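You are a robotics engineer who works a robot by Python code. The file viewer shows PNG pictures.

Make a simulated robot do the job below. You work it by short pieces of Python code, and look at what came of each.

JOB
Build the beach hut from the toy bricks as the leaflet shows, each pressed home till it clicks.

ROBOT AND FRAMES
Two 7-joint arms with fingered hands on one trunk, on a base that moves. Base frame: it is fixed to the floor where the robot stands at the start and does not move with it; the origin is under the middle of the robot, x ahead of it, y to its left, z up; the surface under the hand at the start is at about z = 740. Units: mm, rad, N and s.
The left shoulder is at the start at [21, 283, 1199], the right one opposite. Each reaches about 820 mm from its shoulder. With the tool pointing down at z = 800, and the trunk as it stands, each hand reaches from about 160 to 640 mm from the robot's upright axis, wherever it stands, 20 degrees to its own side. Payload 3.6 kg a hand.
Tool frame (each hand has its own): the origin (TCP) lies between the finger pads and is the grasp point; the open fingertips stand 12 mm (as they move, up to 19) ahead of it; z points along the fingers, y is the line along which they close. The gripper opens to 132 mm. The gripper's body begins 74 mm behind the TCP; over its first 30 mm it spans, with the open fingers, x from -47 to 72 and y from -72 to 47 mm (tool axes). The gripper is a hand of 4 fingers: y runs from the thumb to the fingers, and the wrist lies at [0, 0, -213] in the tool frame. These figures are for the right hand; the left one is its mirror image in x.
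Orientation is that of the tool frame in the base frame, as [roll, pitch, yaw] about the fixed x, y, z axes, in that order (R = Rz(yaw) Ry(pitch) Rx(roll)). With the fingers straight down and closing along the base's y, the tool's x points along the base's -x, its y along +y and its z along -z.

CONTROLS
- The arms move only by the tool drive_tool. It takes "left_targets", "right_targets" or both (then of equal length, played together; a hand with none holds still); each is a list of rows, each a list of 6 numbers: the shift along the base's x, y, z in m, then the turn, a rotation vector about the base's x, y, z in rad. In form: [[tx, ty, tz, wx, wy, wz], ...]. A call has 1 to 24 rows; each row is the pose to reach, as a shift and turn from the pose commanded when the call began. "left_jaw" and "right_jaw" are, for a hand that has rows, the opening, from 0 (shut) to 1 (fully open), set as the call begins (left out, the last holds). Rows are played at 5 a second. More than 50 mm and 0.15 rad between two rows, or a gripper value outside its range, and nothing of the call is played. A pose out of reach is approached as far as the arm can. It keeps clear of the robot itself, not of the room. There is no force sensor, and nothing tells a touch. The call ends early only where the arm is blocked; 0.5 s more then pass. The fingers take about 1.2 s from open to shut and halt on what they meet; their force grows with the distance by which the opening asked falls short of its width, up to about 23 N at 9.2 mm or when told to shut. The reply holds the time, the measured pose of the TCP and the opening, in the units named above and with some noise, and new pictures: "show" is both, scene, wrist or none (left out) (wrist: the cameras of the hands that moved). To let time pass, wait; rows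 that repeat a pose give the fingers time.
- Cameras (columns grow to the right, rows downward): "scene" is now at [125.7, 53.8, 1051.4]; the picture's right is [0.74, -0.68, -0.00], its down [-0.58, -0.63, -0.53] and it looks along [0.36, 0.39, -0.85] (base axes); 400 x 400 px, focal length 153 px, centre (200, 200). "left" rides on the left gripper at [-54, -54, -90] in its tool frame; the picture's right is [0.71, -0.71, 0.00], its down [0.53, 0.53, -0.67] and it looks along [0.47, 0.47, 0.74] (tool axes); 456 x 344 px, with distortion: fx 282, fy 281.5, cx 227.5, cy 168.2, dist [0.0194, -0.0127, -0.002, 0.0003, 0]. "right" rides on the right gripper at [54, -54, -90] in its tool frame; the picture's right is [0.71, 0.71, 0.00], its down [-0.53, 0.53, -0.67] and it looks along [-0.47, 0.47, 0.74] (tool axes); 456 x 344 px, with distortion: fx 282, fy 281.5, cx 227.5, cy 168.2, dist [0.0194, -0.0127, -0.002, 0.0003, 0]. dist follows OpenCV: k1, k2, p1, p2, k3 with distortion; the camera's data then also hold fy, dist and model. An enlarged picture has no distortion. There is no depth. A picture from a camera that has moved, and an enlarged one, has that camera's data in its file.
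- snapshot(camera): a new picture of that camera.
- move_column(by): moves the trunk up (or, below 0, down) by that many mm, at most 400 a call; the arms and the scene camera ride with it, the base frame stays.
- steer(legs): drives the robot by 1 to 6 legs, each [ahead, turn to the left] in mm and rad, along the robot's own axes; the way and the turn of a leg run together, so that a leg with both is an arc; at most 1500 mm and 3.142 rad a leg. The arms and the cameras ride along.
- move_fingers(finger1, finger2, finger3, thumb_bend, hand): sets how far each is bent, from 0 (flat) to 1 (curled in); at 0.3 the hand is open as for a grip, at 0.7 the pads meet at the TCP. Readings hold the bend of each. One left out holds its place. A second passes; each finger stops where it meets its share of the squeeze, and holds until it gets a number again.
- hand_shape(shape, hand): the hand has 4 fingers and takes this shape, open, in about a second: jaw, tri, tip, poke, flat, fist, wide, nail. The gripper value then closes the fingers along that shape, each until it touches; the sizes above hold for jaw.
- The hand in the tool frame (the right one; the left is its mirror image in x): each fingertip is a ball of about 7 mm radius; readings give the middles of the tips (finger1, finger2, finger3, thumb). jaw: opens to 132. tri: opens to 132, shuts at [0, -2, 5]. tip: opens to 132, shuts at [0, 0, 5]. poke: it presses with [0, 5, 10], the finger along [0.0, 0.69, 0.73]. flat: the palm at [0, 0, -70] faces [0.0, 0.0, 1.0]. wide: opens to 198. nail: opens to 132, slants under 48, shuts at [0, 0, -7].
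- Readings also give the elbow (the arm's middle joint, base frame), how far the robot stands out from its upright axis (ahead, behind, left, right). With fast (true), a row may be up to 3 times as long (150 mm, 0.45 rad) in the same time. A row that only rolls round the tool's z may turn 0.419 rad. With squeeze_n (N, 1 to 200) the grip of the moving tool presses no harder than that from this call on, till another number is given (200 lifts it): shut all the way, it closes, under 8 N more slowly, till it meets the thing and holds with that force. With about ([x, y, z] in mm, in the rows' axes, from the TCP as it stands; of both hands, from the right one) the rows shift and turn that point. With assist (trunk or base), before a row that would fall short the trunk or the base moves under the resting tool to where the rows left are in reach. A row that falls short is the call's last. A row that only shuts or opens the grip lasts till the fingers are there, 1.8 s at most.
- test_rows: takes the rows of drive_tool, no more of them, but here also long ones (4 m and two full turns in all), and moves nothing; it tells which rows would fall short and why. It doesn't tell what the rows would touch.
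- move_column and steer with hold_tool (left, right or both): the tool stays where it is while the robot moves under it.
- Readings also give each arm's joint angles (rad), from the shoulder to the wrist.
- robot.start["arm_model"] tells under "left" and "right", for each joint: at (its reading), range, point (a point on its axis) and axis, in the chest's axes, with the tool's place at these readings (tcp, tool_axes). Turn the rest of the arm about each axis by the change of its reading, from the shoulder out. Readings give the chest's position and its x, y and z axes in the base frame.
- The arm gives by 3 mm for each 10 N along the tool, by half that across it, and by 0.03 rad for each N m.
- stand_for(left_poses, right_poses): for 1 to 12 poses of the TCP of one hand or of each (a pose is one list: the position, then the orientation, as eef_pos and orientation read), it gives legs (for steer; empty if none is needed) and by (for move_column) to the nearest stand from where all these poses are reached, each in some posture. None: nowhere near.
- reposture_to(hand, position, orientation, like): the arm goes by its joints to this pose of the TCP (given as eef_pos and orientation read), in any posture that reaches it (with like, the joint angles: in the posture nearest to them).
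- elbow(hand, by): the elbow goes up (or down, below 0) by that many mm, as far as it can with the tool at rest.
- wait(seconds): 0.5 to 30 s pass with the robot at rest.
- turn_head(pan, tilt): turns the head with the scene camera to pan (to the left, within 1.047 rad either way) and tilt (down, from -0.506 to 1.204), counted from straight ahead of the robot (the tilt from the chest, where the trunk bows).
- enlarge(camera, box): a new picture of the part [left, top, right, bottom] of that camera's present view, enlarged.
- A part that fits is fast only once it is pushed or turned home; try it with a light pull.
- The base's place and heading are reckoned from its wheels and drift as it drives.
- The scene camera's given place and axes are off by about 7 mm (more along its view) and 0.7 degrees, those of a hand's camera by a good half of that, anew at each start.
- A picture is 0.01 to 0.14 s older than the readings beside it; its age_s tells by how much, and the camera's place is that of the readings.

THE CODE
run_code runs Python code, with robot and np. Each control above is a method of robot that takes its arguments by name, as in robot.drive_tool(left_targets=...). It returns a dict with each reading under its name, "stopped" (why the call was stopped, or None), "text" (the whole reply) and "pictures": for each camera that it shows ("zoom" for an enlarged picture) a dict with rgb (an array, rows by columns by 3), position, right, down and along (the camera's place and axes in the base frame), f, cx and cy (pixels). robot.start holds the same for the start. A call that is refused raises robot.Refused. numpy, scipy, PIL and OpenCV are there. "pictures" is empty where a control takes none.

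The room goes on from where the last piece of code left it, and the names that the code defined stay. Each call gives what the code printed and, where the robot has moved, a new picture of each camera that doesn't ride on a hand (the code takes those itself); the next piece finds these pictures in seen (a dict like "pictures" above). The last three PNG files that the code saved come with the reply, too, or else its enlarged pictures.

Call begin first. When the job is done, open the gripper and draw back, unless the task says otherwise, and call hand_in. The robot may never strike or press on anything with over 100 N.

Request:
begin()

```text
The code runs in /workdir/runs/start0.
time_s: 0.0
left_eef_pos: [293.7, 447.9, 986.8]
left_orientation: [3.141, -0.001, -3.141]
left_width: 131.9
left_shape: jaw
left_bend: [0.3, 0.3, 0.3, 0.3]
left_fingertips: [[-72.8, -0.3, 5.1], [0.3, 73.0, 5.0], [73.0, -0.4, 4.1], [-0.1, -73.0, 4.9]]
left_joint angles: [-0.126, 1.785, 0.019, 2.227, -1.47, 1.346, -0.948]
left_elbow: [47.3, 587.6, 1260.6]
right_eef_pos: [352.3, 31.0, 1072.5]
right_orientation: [3.142, -0.001, 3.14]
right_width: 132.2
right_shape: jaw
right_bend: [0.3, 0.3, 0.3, 0.3]
right_fingertips: [[72.0, 0.3, 5.0], [0.0, 72.3, 4.8], [-72.4, 0.1, 5.8], [0.2, -73.5, 4.9]]
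right_joint angles: [1.536, 0.286, -0.997, 1.695, 1.552, -1.848, 0.115]
right_elbow: [356.9, -248.4, 1210.1]
trunk travel left (down, up): [-475.0, 201.0]
robot x, y, heading: [1.0, -0.5, 0.0]
stands out: [434.0, 260.0, 661.0, 344.0]
chest position: [4.8, -0.6, 1197.9]
chest axes: [[0.9999, 0.0, -0.0155], [0.0, 1.0, -0.0001], [0.0155, 0.0001, 0.9999]]
head pan, tilt: [0.827, 1.016]
at 0 s; pictures: scene
```

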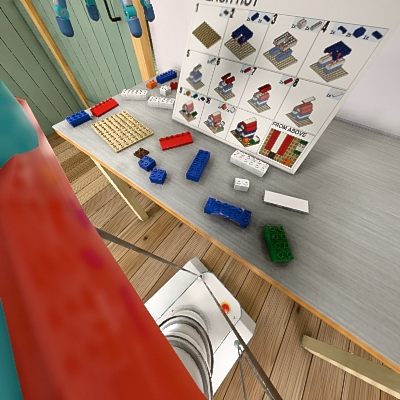

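```python
from PIL import Image
import json
print(robot.start.keys())
print(robot.start['arm_model'])
def save(p,name,scale=1):
    im=Image.fromarray(p['rgb'])
    if scale!=1: im=im.resize((int(im.width*scale),int(im.height*scale)),Image.LANCZOS)
    im.save(name)
r=robot.enlarge(camera='scene',box=[165,0,395,180])
print(r['text'])
z=r['pictures']['zoom']; print({k:v for k,v in z.items() if k!='rgb'}, z['rgb'].shape)
save(z,'a.png',2)
r=robot.snapshot(camera='left'); print(r['text']); save(r['pictures']['left'],'l.png',2)
r=robot.snapshot(camera='right'); print(r['text']); save(r['pictures']['right'],'r.png',2)
```

```text
dict_keys(['stopped', 'text', 'time_s', 'left_eef_pos', 'left_orientation', 'left_width', 'left_shape', 'left_bend', 'left_fingertips', 'left_joint angles', 'left_elbow', 'right_eef_pos', 'right_orientation', 'right_width', 'right_shape', 'right_bend', 'right_fingertips', 'right_joint angles', 'right_elbow', 'trunk travel left (down, up)', 'robot x, y, heading', 'stands out', 'chest position', 'chest axes', 'head pan, tilt', 'pictures', 'arm_model'])
{'left': {'at': [-0.12636, 1.78565, 0.01902, 2.22634, -1.47009, 1.34582, -0.94754], 'range': [[-1.15192, 2.96706], [-0.40143, 2.56563], [-2.56563, 2.56563], [0.03491, 2.51327], [-2.86234, 2.86234], [-2.00713, 2.00713], [-3.00197, 3.00197]], 'point': [[19.2, 214.5, 1.5], [16.6, 282.5, 1.7], [15.6, 373.9, 21.7], [42.2, 588.2, 65.5], [132.9, 558.9, 49.2], [288.6, 447.5, 7.9], [289.5, 447.5, -47.0]], 'axis': [[0.0002, -0.9553, -0.2956], [0.9921, 0.0372, -0.1197], [0.0109, -0.9768, -0.214], [-0.106, 0.2117, -0.9716], [-0.7949, 0.569, 0.2106], [0.5838, 0.8119, 0.0097], [-0.016, -0.0004, 0.9999]], 'slides': [False, False, False, False, False, False, False], 'tcp': [292.0, 447.6, -204.9], 'tool_axes': [[-0.9999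, 0.0002, -0.016], [0.0002, 1.0, 0.0004], [0.016, 0.0004, -0.9999]]}, 'right': {'at': [1.53606, 0.28693, -0.99728, 1.69384, 1.55107, -1.8483, 0.11589], 'range': [[-1.15192, 2.96706], [-0.40143, 2.56563], [-2.56563, 2.56563], [0.03491, 2.51327], [-2.86234, 2.86234], [-2.00713, 2.00713], [-3.00197, 3.00197]], 'point': [[19.2, -214.7, 1.5], [39.2, -277.0, 20.0], [132.8, -276.8, 16.6], [351.2, -248.2, 16.6], [369.6, -156.6, 41.6], [347.1, 30.4, 95.0], [347.9, 30.4, 40.0]], 'axis': [[-0.0002, -0.9554, 0.2955], [-0.034, -0.2953, -0.9548], [0.9993, 0.0022, -0.0363], [0.0355, -0.2703, 0.9621], [-0.1151, 0.9552, 0.2726], [0.9932, 0.1151, 0.0161], [0.0162, 0.0004, -0.9999]], 'slides': [False, False, False, False, False, False, False], 'tcp': [350.5, 30.5, -117.8], 'tool_axes': [[-0.9999, 0.0005, -0.0162], [0.0005, 1.0, 0.0004], [0.0162, 0.0004, -0.9999]]}}
1.74 times; it has an f, cx and cy of its own
{'position': array([ 125.7,   53.8, 1051.4]), 'right': array([ 7.360e-01, -6.769e-01, -5.000e-04]), 'down': array([-0.5759, -0.6258, -0.5261]), 'along': array([ 0.3559,  0.3875, -0.8504]), 'f': 266.0, 'cx': 60.9, 'cy': 347.8, 'age_s': 0.021} (400, 400, 3)
taken
taken
at 0 s; pictures: a.png, l.png, r.png
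```

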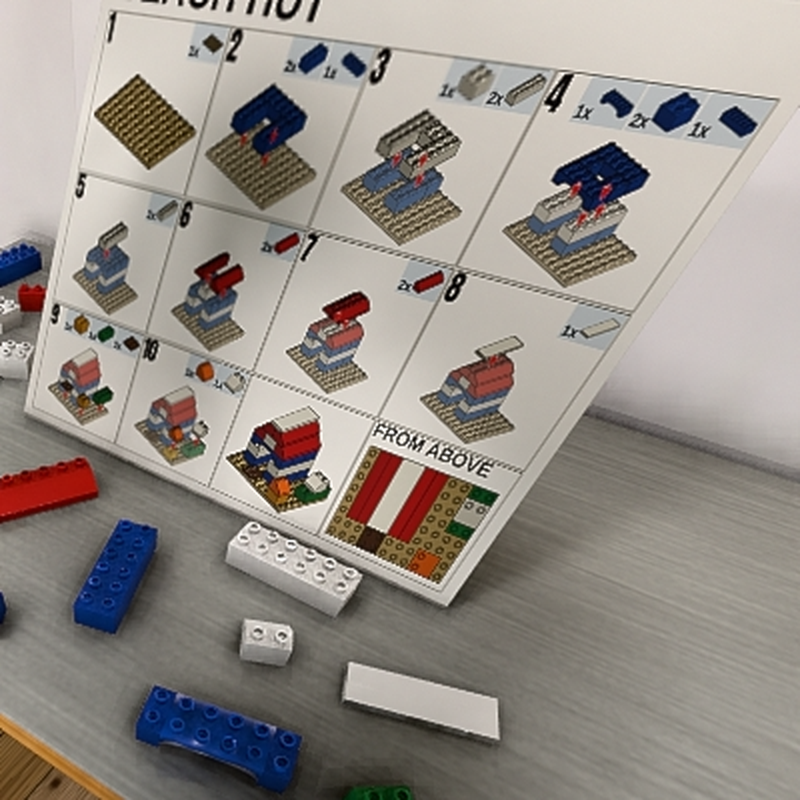

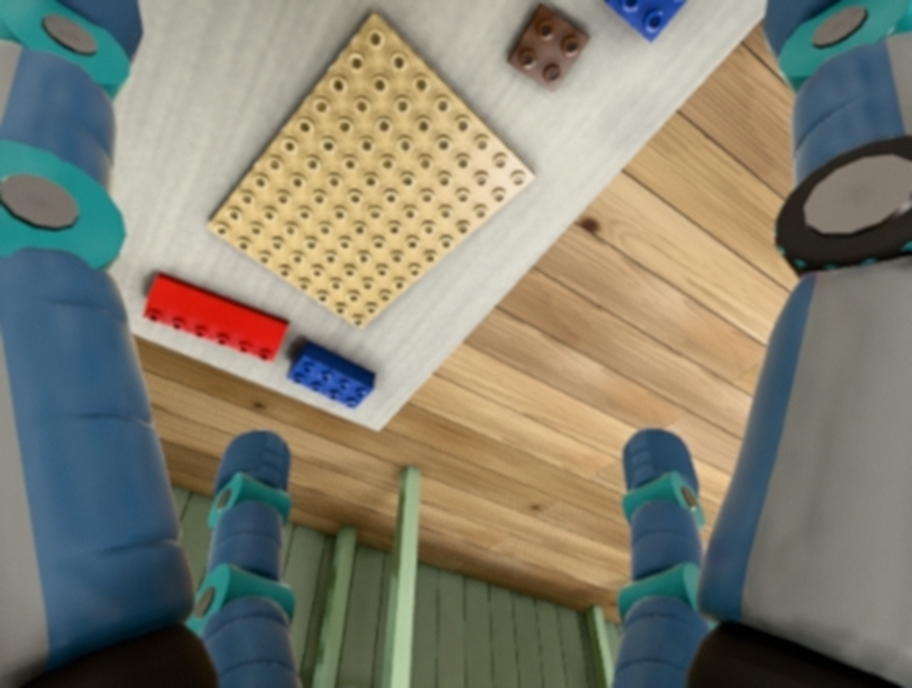

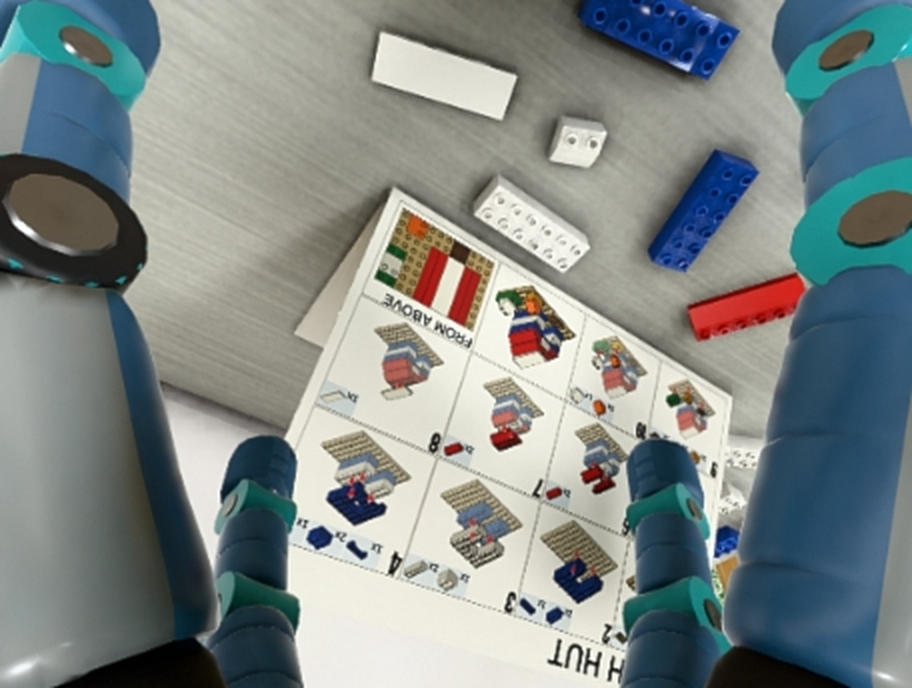

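```python
import cv2
def zoom(cam,box):
    return robot.enlarge(camera=cam,box=box)['pictures']['zoom']
def grid(ims,n):
    h,w=ims[0].shape[:2]
    rows=[]
    for i in range(0,len(ims),n):
        row=ims[i:i+n]
        while len(row)<n: row.append(np.zeros_like(ims[0]))
        rows.append(np.hstack(row))
    return np.vstack(rows)
boxes=[[180,0,247,67],[215,5,282,72],[255,10,322,77],[305,18,385,98]]
ims=[zoom('scene',b)['rgb'] for b in boxes]
Image.fromarray(grid(ims,2)).resize((1400,1400),Image.LANCZOS).save('a.png')
boxes=[[170,42,230,102],[200,50,260,110],[235,62,301,128],[280,72,350,142]]
ims=[zoom('scene',b)['rgb'] for b in boxes]
Image.fromarray(grid(ims,2)).resize((1400,1400),Image.LANCZOS).save('b.png')
boxes=[[165,80,220,135],[190,90,245,145],[220,100,275,155],[252,115,317,180]]
ims=[zoom('scene',b)['rgb'] for b in boxes]
Image.fromarray(grid(ims,2)).resize((1400,1400),Image.LANCZOS).save('c.png')
```

```text
at 0 s; pictures: a.png, b.png, c.png
```

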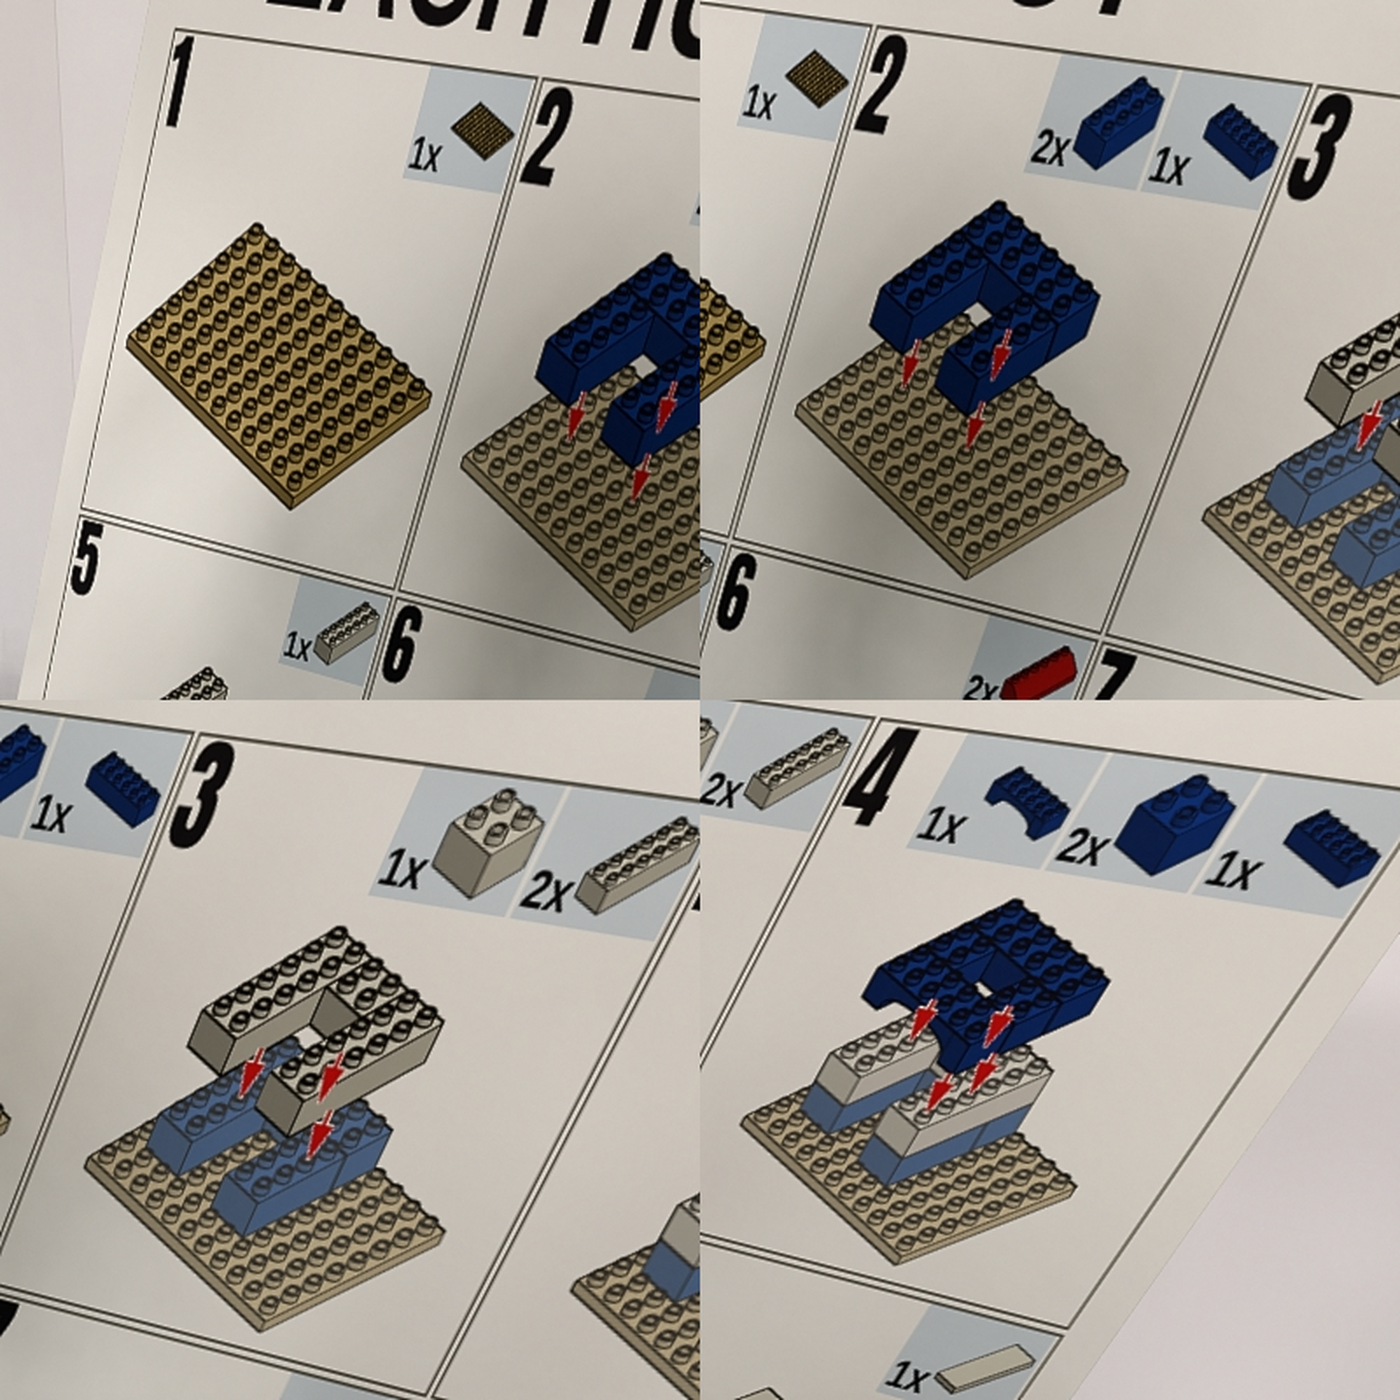

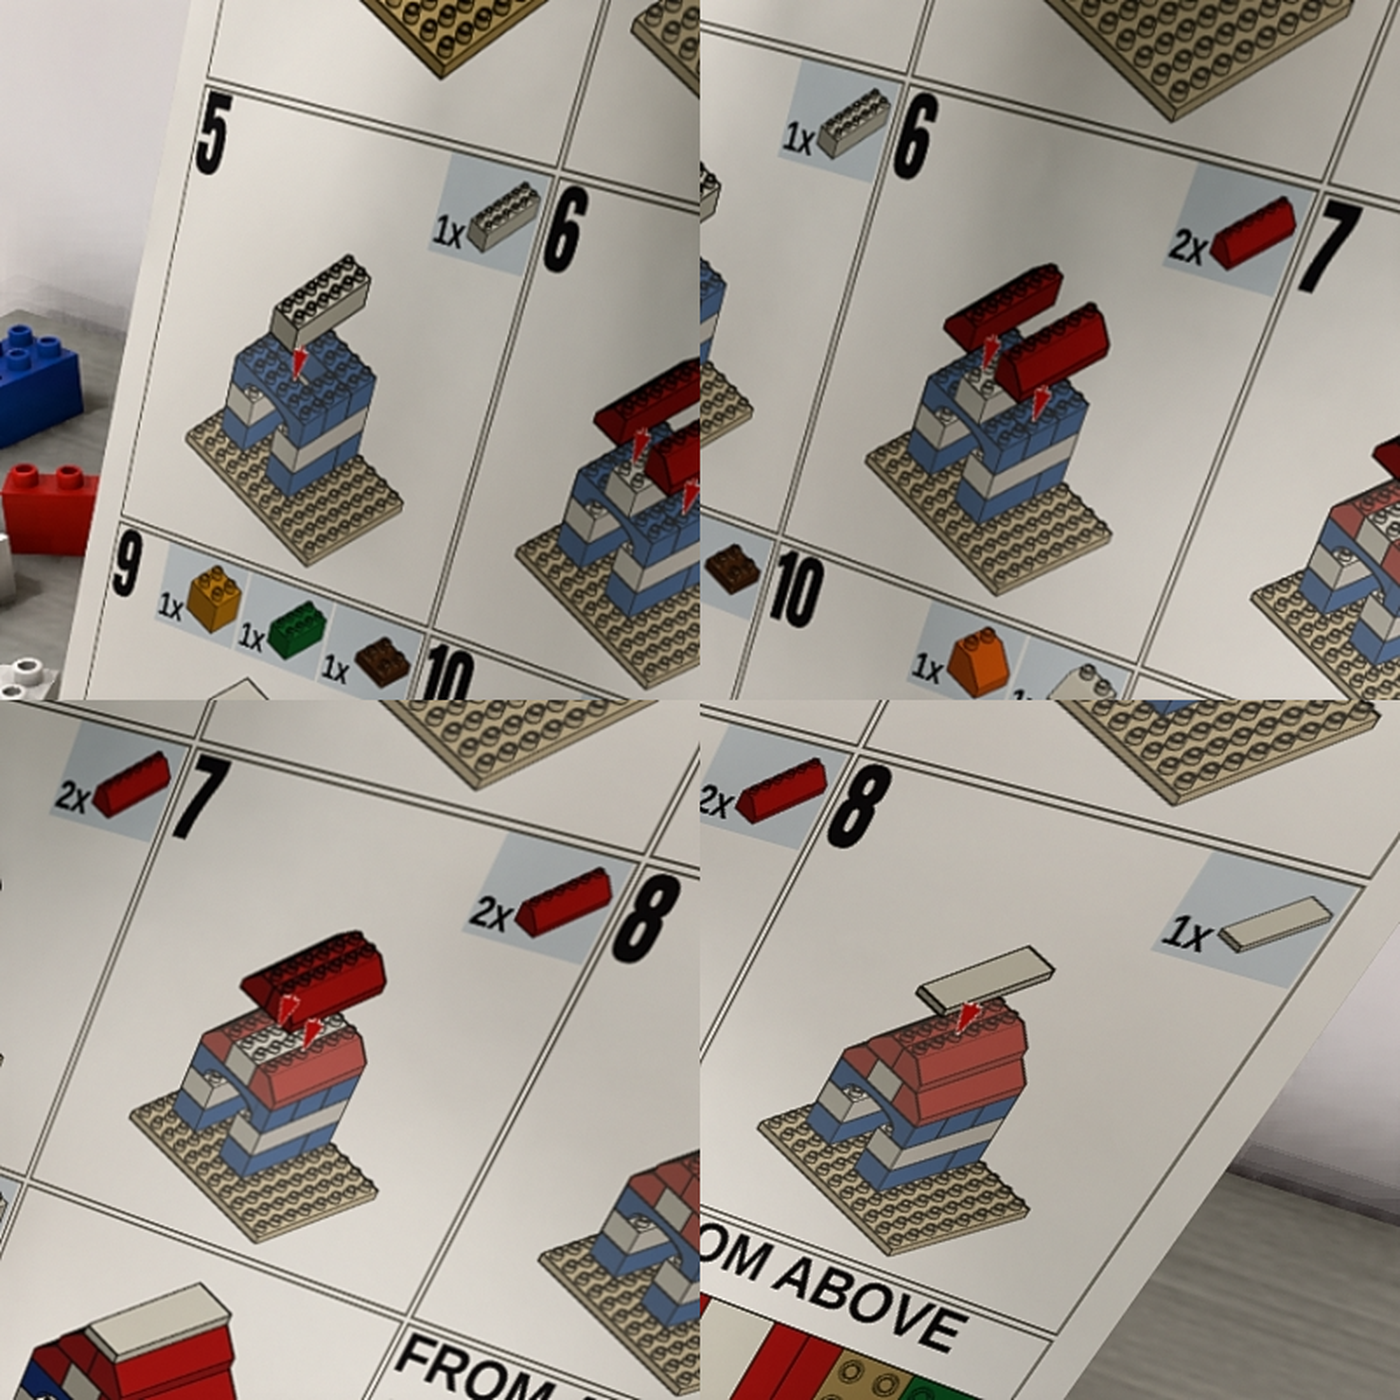

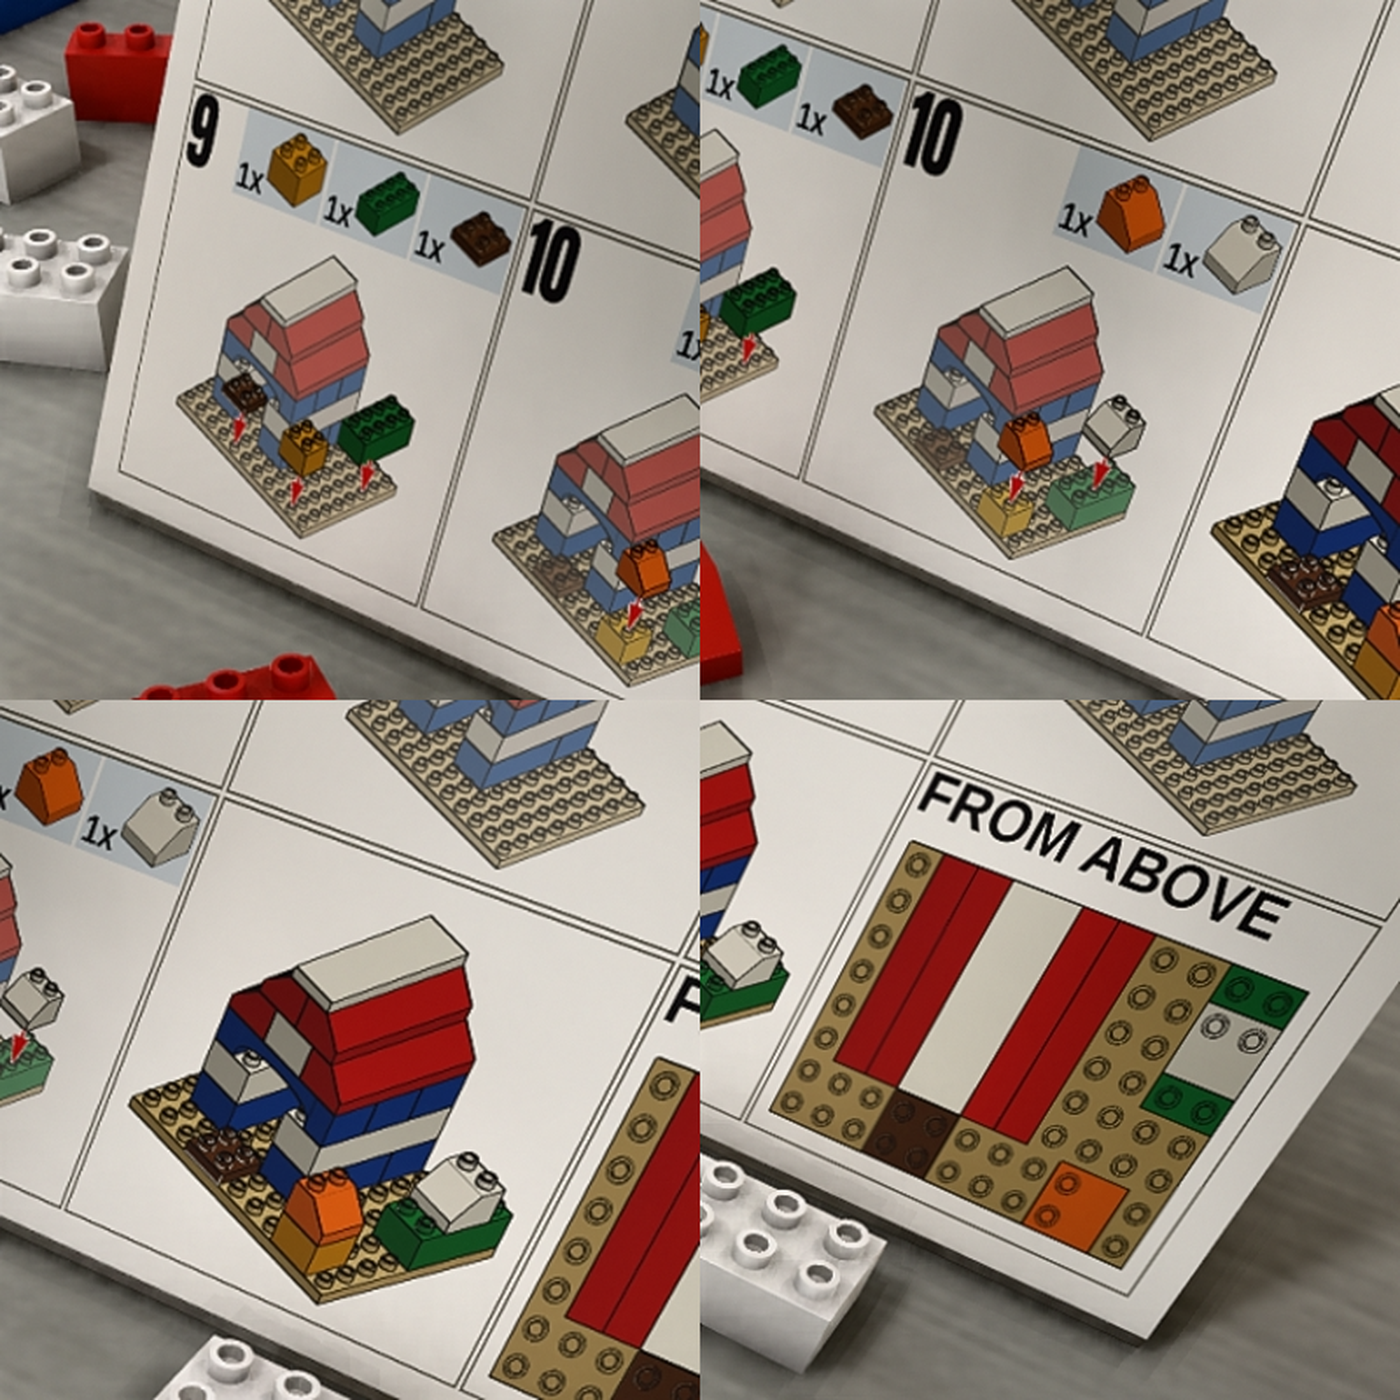

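```python
boxes=[[40,50,140,150],[110,50,200,140],[110,115,220,225],[195,140,325,270]]
ims=[zoom('scene',b)['rgb'] for b in boxes]
Image.fromarray(grid(ims,2)).resize((1400,1400),Image.LANCZOS).save('a.png')
z=zoom('scene',[252,115,317,180])
print({k:v for k,v in z.items() if k!='rgb'})
r=robot.snapshot(camera='left');print({k:v for k,v in r['pictures']['left'].items() if k!='rgb'})
print(r.keys())
```

```text
{'position': array([ 125.7,   53.8, 1051.4]), 'right': array([ 7.360e-01, -6.769e-01, -5.000e-04]), 'down': array([-0.5759, -0.6258, -0.5261]), 'along': array([ 0.3559,  0.3875, -0.8504]), 'f': 941.1, 'cx': -320.0, 'cy': 523.1, 'age_s': 0.021}
{'position': array([ 346.1,  393.8, 1077.5]), 'right': array([-7.073e-01, -7.070e-01,  6.000e-04]), 'down': array([-0.5257,  0.5265,  0.6682]), 'along': array([-0.4727,  0.4722, -0.744 ]), 'f': 282.0, 'cx': 227.5, 'cy': 168.2, 'fy': 281.5, 'dist': array([ 0.0194, -0.0127, -0.002 ,  0.0003,  0.    ]), 'model': 'radial', 'age_s': 0.039}
dict_keys(['stopped', 'text', 'taken', 'pictures'])
at 0 s; pictures: a.png
```

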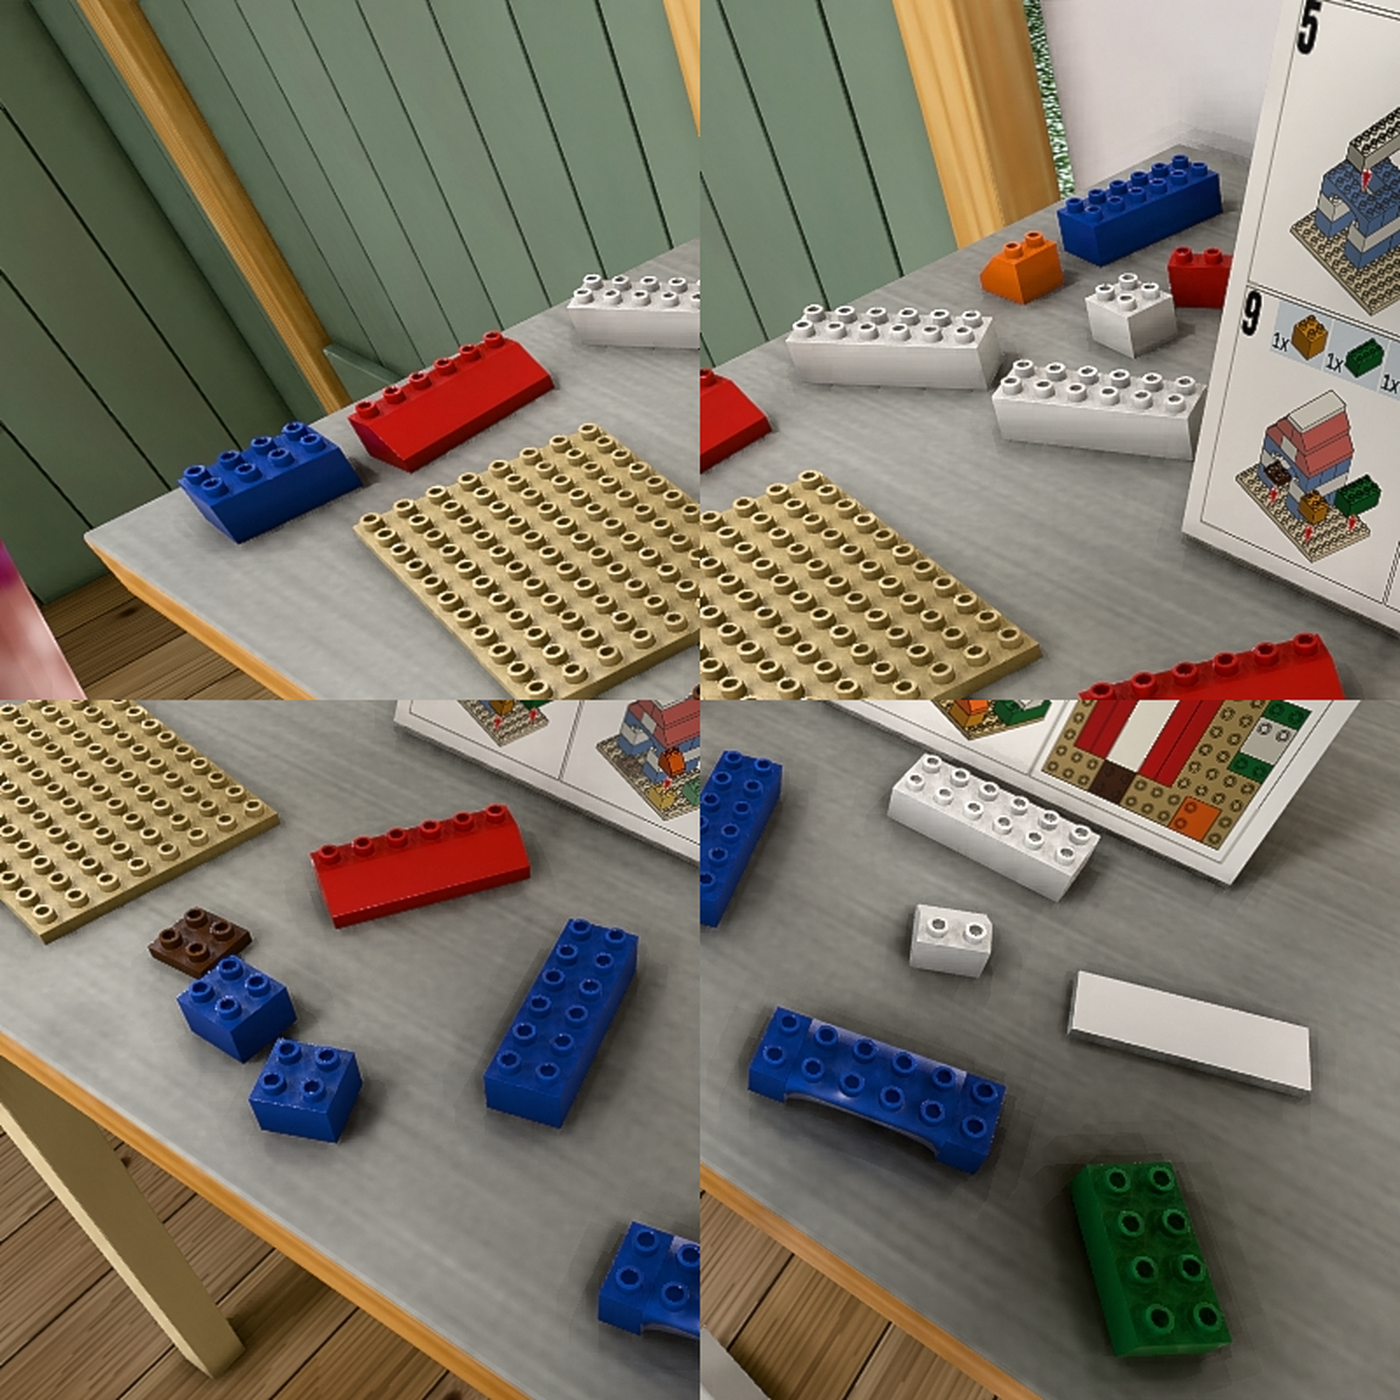

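```python
from scipy.spatial.transform import Rotation as Rot
def proj(p,P):
    P=np.asarray(P,float); d=P-p['position']
    x=d@p['right']; y=d@p['down']; z=d@p['along']
    z=np.where(z>1e-3,z,1e-3)
    x=x/z;y=y/z
    if 'dist' in p and p['dist'] is not None:
        k1,k2,p1,p2,k3=p['dist']; r2=np.minimum(x*x+y*y,2.0); s=1+k1*r2+k2*r2*r2+k3*r2**3
        x,y=x*s+2*p1*x*y+p2*(r2+2*x*x), y*s+p1*(r2+2*y*y)+2*p2*x*y
    return np.stack([p['f']*x+p['cx'],p.get('fy',p['f'])*y+p['cy']],-1)
def ray(p,uv):
    uv=np.asarray(uv,float)
    x=(uv[...,0]-p['cx'])/p['f']; y=(uv[...,1]-p['cy'])/p.get('fy',p['f'])
    if 'dist' in p and p['dist'] is not None:
        k1,k2,p1,p2,k3=p['dist']; x0,y0=x.copy(),y.copy()
        for i in range(8):
            r2=x*x+y*y; s=1+k1*r2+k2*r2*r2
            x,y=(x0-2*p1*x*y-p2*(r2+2*x*x))/s,(y0-p1*(r2+2*y*y)-2*p2*x*y)/s
    d=x[...,None]*p['right']+y[...,None]*p['down']+p['along']
    return d/np.linalg.norm(d,axis=-1,keepdims=True)
def hit(p,uv,z):
    d=ray(p,uv); t=(z-p['position'][2])/d[...,2]
    return p['position']+d*t[...,None]
def ortho(p,xr,yr,z,s=2,gridstep=50,lab=True):
    # picture: up = +x, left = +y
    xs=np.arange(xr[1],xr[0],-1/s); ys=np.arange(yr[1],yr[0],-1/s)
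    X,Y=np.meshgrid(xs,ys,indexing='ij')
    uv=proj(p,np.stack([X,Y,np.full_like(X,z)],-1)).astype(np.float32)
    im=cv2.remap(np.ascontiguousarray(p['rgb']),uv[...,0],uv[...,1],cv2.INTER_CUBIC)
    if gridstep:
        ov=im.copy()
        for x in np.arange(np.ceil(xr[0]/gridstep)*gridstep,xr[1],gridstep):
            r=int(round((xr[1]-x)*s)); cv2.line(ov,(0,r),(im.shape[1],r),(255,0,255),1)
        for y in np.arange(np.ceil(yr[0]/gridstep)*gridstep,yr[1],gridstep):
            c=int(round((yr[1]-y)*s)); cv2.line(ov,(c,0),(c,im.shape[0]),(255,0,255),1)
        im=cv2.addWeighted(im,0.7,ov,0.3,0)
        for x in np.arange(np.ceil(xr[0]/gridstep)*gridstep,xr[1],gridstep):
            r=int(round((xr[1]-x)*s)); cv2.putText(im,'%d'%x,(2,r-2),0,0.45,(255,255,0),1,cv2.LINE_AA)
        for y in np.arange(np.ceil(yr[0]/gridstep)*gridstep,yr[1],gridstep):
            c=int(round((yr[1]-y)*s)); cv2.putText(im,'%d'%y,(c+2,12),0,0.45,(255,255,0),1,cv2.LINE_AA)
    return im
def put(a,name): Image.fromarray(a).save(name)
sc=zoom('scene',[40,40,330,330])
put(ortho(sc,(100,800),(-200,650),750,1.6),'a.png')
pl=robot.snapshot(camera='left')['pictures']['left']
put(ortho(pl,(100,600),(200,650),750,2),'b.png')
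pr=robot.snapshot(camera='right')['pictures']['right']
put(ortho(pr,(100,800),(-200,650),750,1.6),'c.png')
```

```text
at 0 s; pictures: a.png, b.png, c.png
```

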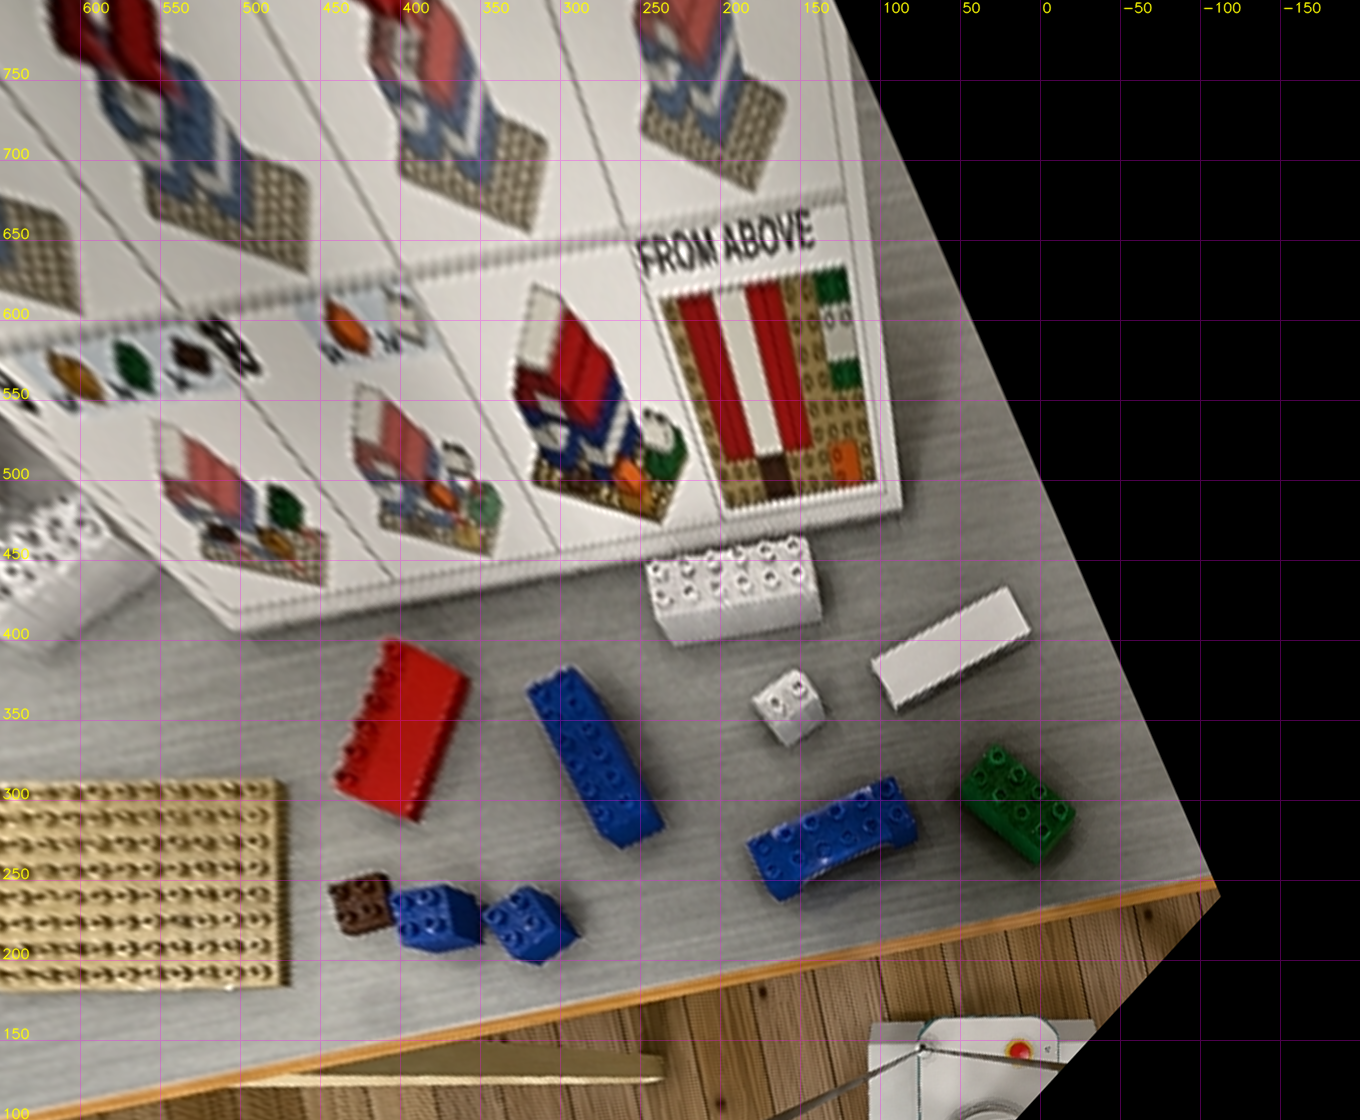

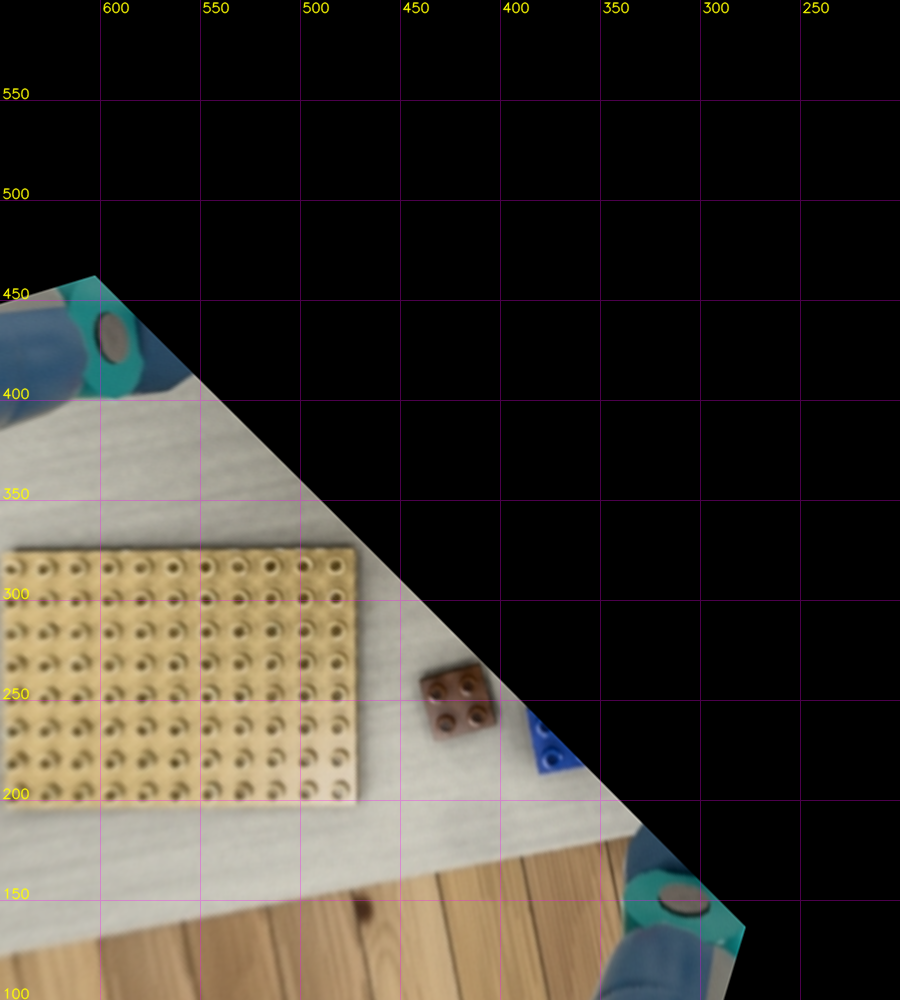

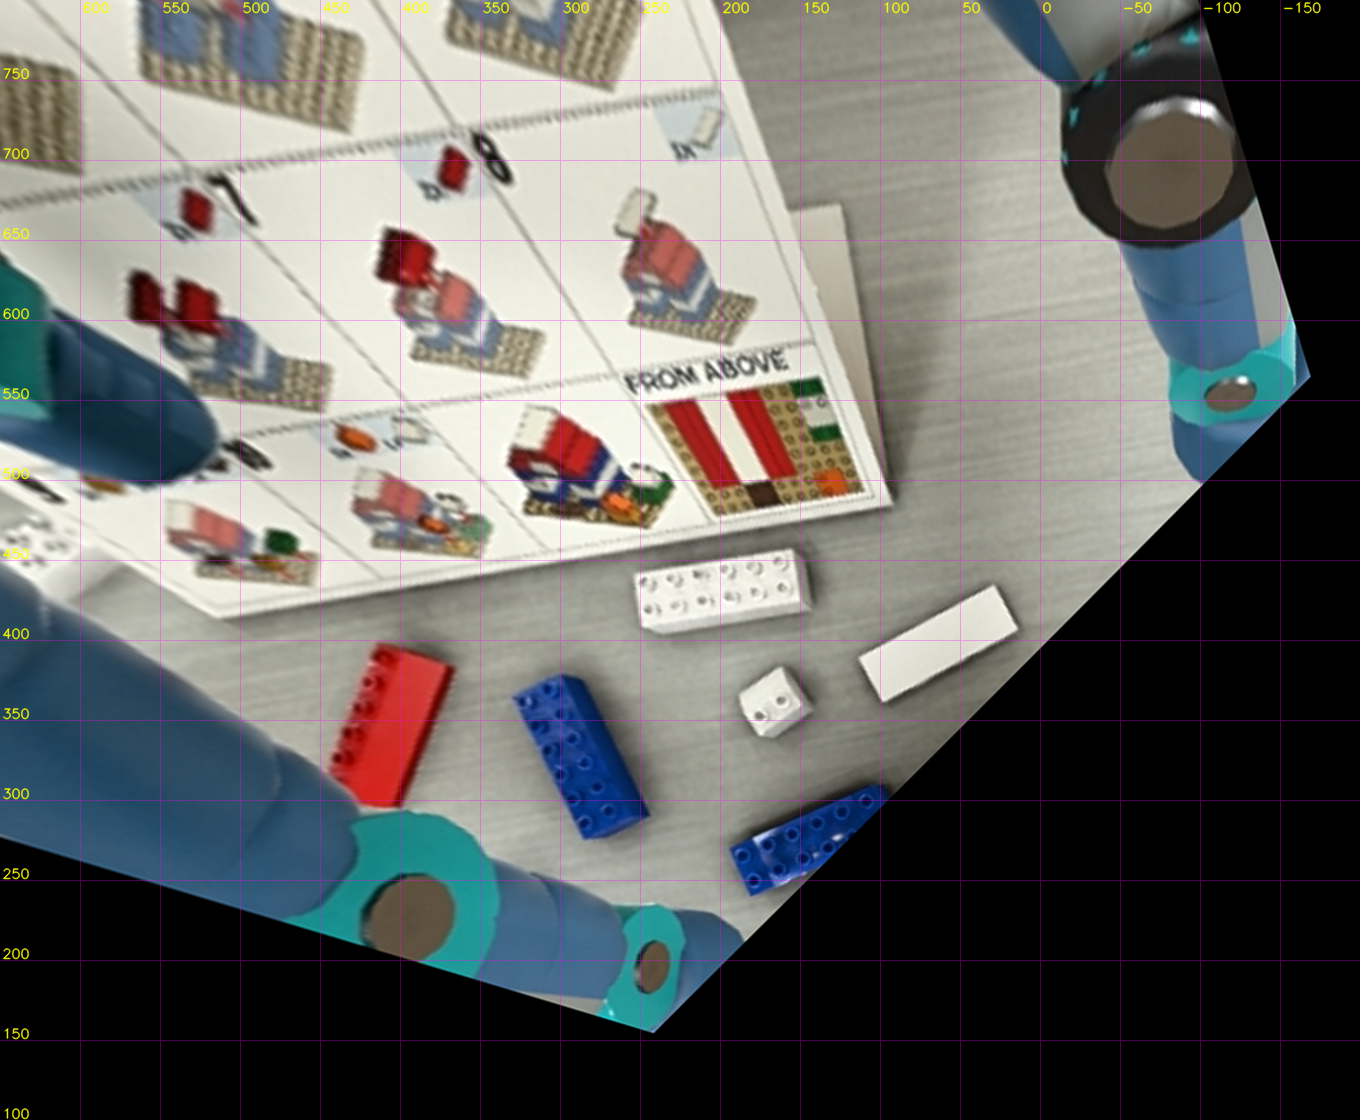

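```python
ims=[]
for pan,tilt in [(1.047,0.6),(0.0,0.7),(-1.047,0.8),(1.047,1.204)]:
    r=robot.turn_head(pan=pan,tilt=tilt); p=r['pictures']['scene']; ims.append(p['rgb']); print(p['position'],p['along'])
Image.fromarray(grid(ims,2)).resize((1400,1400),Image.LANCZOS).save('a.png')
r=robot.turn_head(pan=0.9,tilt=0.8)
print(r['text'])
```

```text
[ 123.9   82.5 1087. ] [ 0.4129  0.7148 -0.5644]
[1.6750e+02 2.0000e-01 1.0775e+03] [ 0.7642  0.0009 -0.6449]
[ 119.6  -74.7 1068.8] [ 0.3488 -0.6037 -0.7169]
[ 117.2   42.4 1039.2] [ 0.2512  0.2601 -0.9323]
time_s: 8.2
left_eef_pos: [293.9, 446.7, 986.5]
left_orientation: [3.141, -0.001, -3.141]
left_width: 131.9
left_shape: jaw
left_bend: [0.3, 0.3, 0.3, 0.3]
left_fingertips: [[-72.8, -0.3, 5.1], [0.3, 73.0, 5.0], [73.0, -0.4, 4.1], [-0.1, -73.0, 4.9]]
left_joint angles: [-0.122, 1.785, 0.014, 2.225, -1.471, 1.346, -0.948]
left_elbow: [47.2, 590.3, 1260.9]
right_eef_pos: [352.5, 31.0, 1072.0]
right_orientation: [3.142, -0.001, 3.14]
right_width: 132.2
right_shape: jaw
right_bend: [0.3, 0.3, 0.3, 0.3]
right_fingertips: [[72.0, 0.3, 5.0], [0.0, 72.3, 4.8], [-72.4, 0.1, 5.8], [0.2, -73.5, 4.9]]
right_joint angles: [1.536, 0.286, -0.998, 1.693, 1.55, -1.848, 0.115]
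right_elbow: [356.9, -248.4, 1210.1]
trunk travel left (down, up): [-475.0, 201.0]
robot x, y, heading: [1.0, -0.5, 0.0]
stands out: [434.0, 260.0, 661.0, 344.0]
chest position: [4.8, -0.6, 1197.9]
chest axes: [[0.9999, 0.0, -0.0155], [0.0, 1.0, -0.0001], [0.0155, 0.0001, 0.9999]]
head pan, tilt: [0.899, 0.799]
at 8 s; pictures: scene, a.png
```

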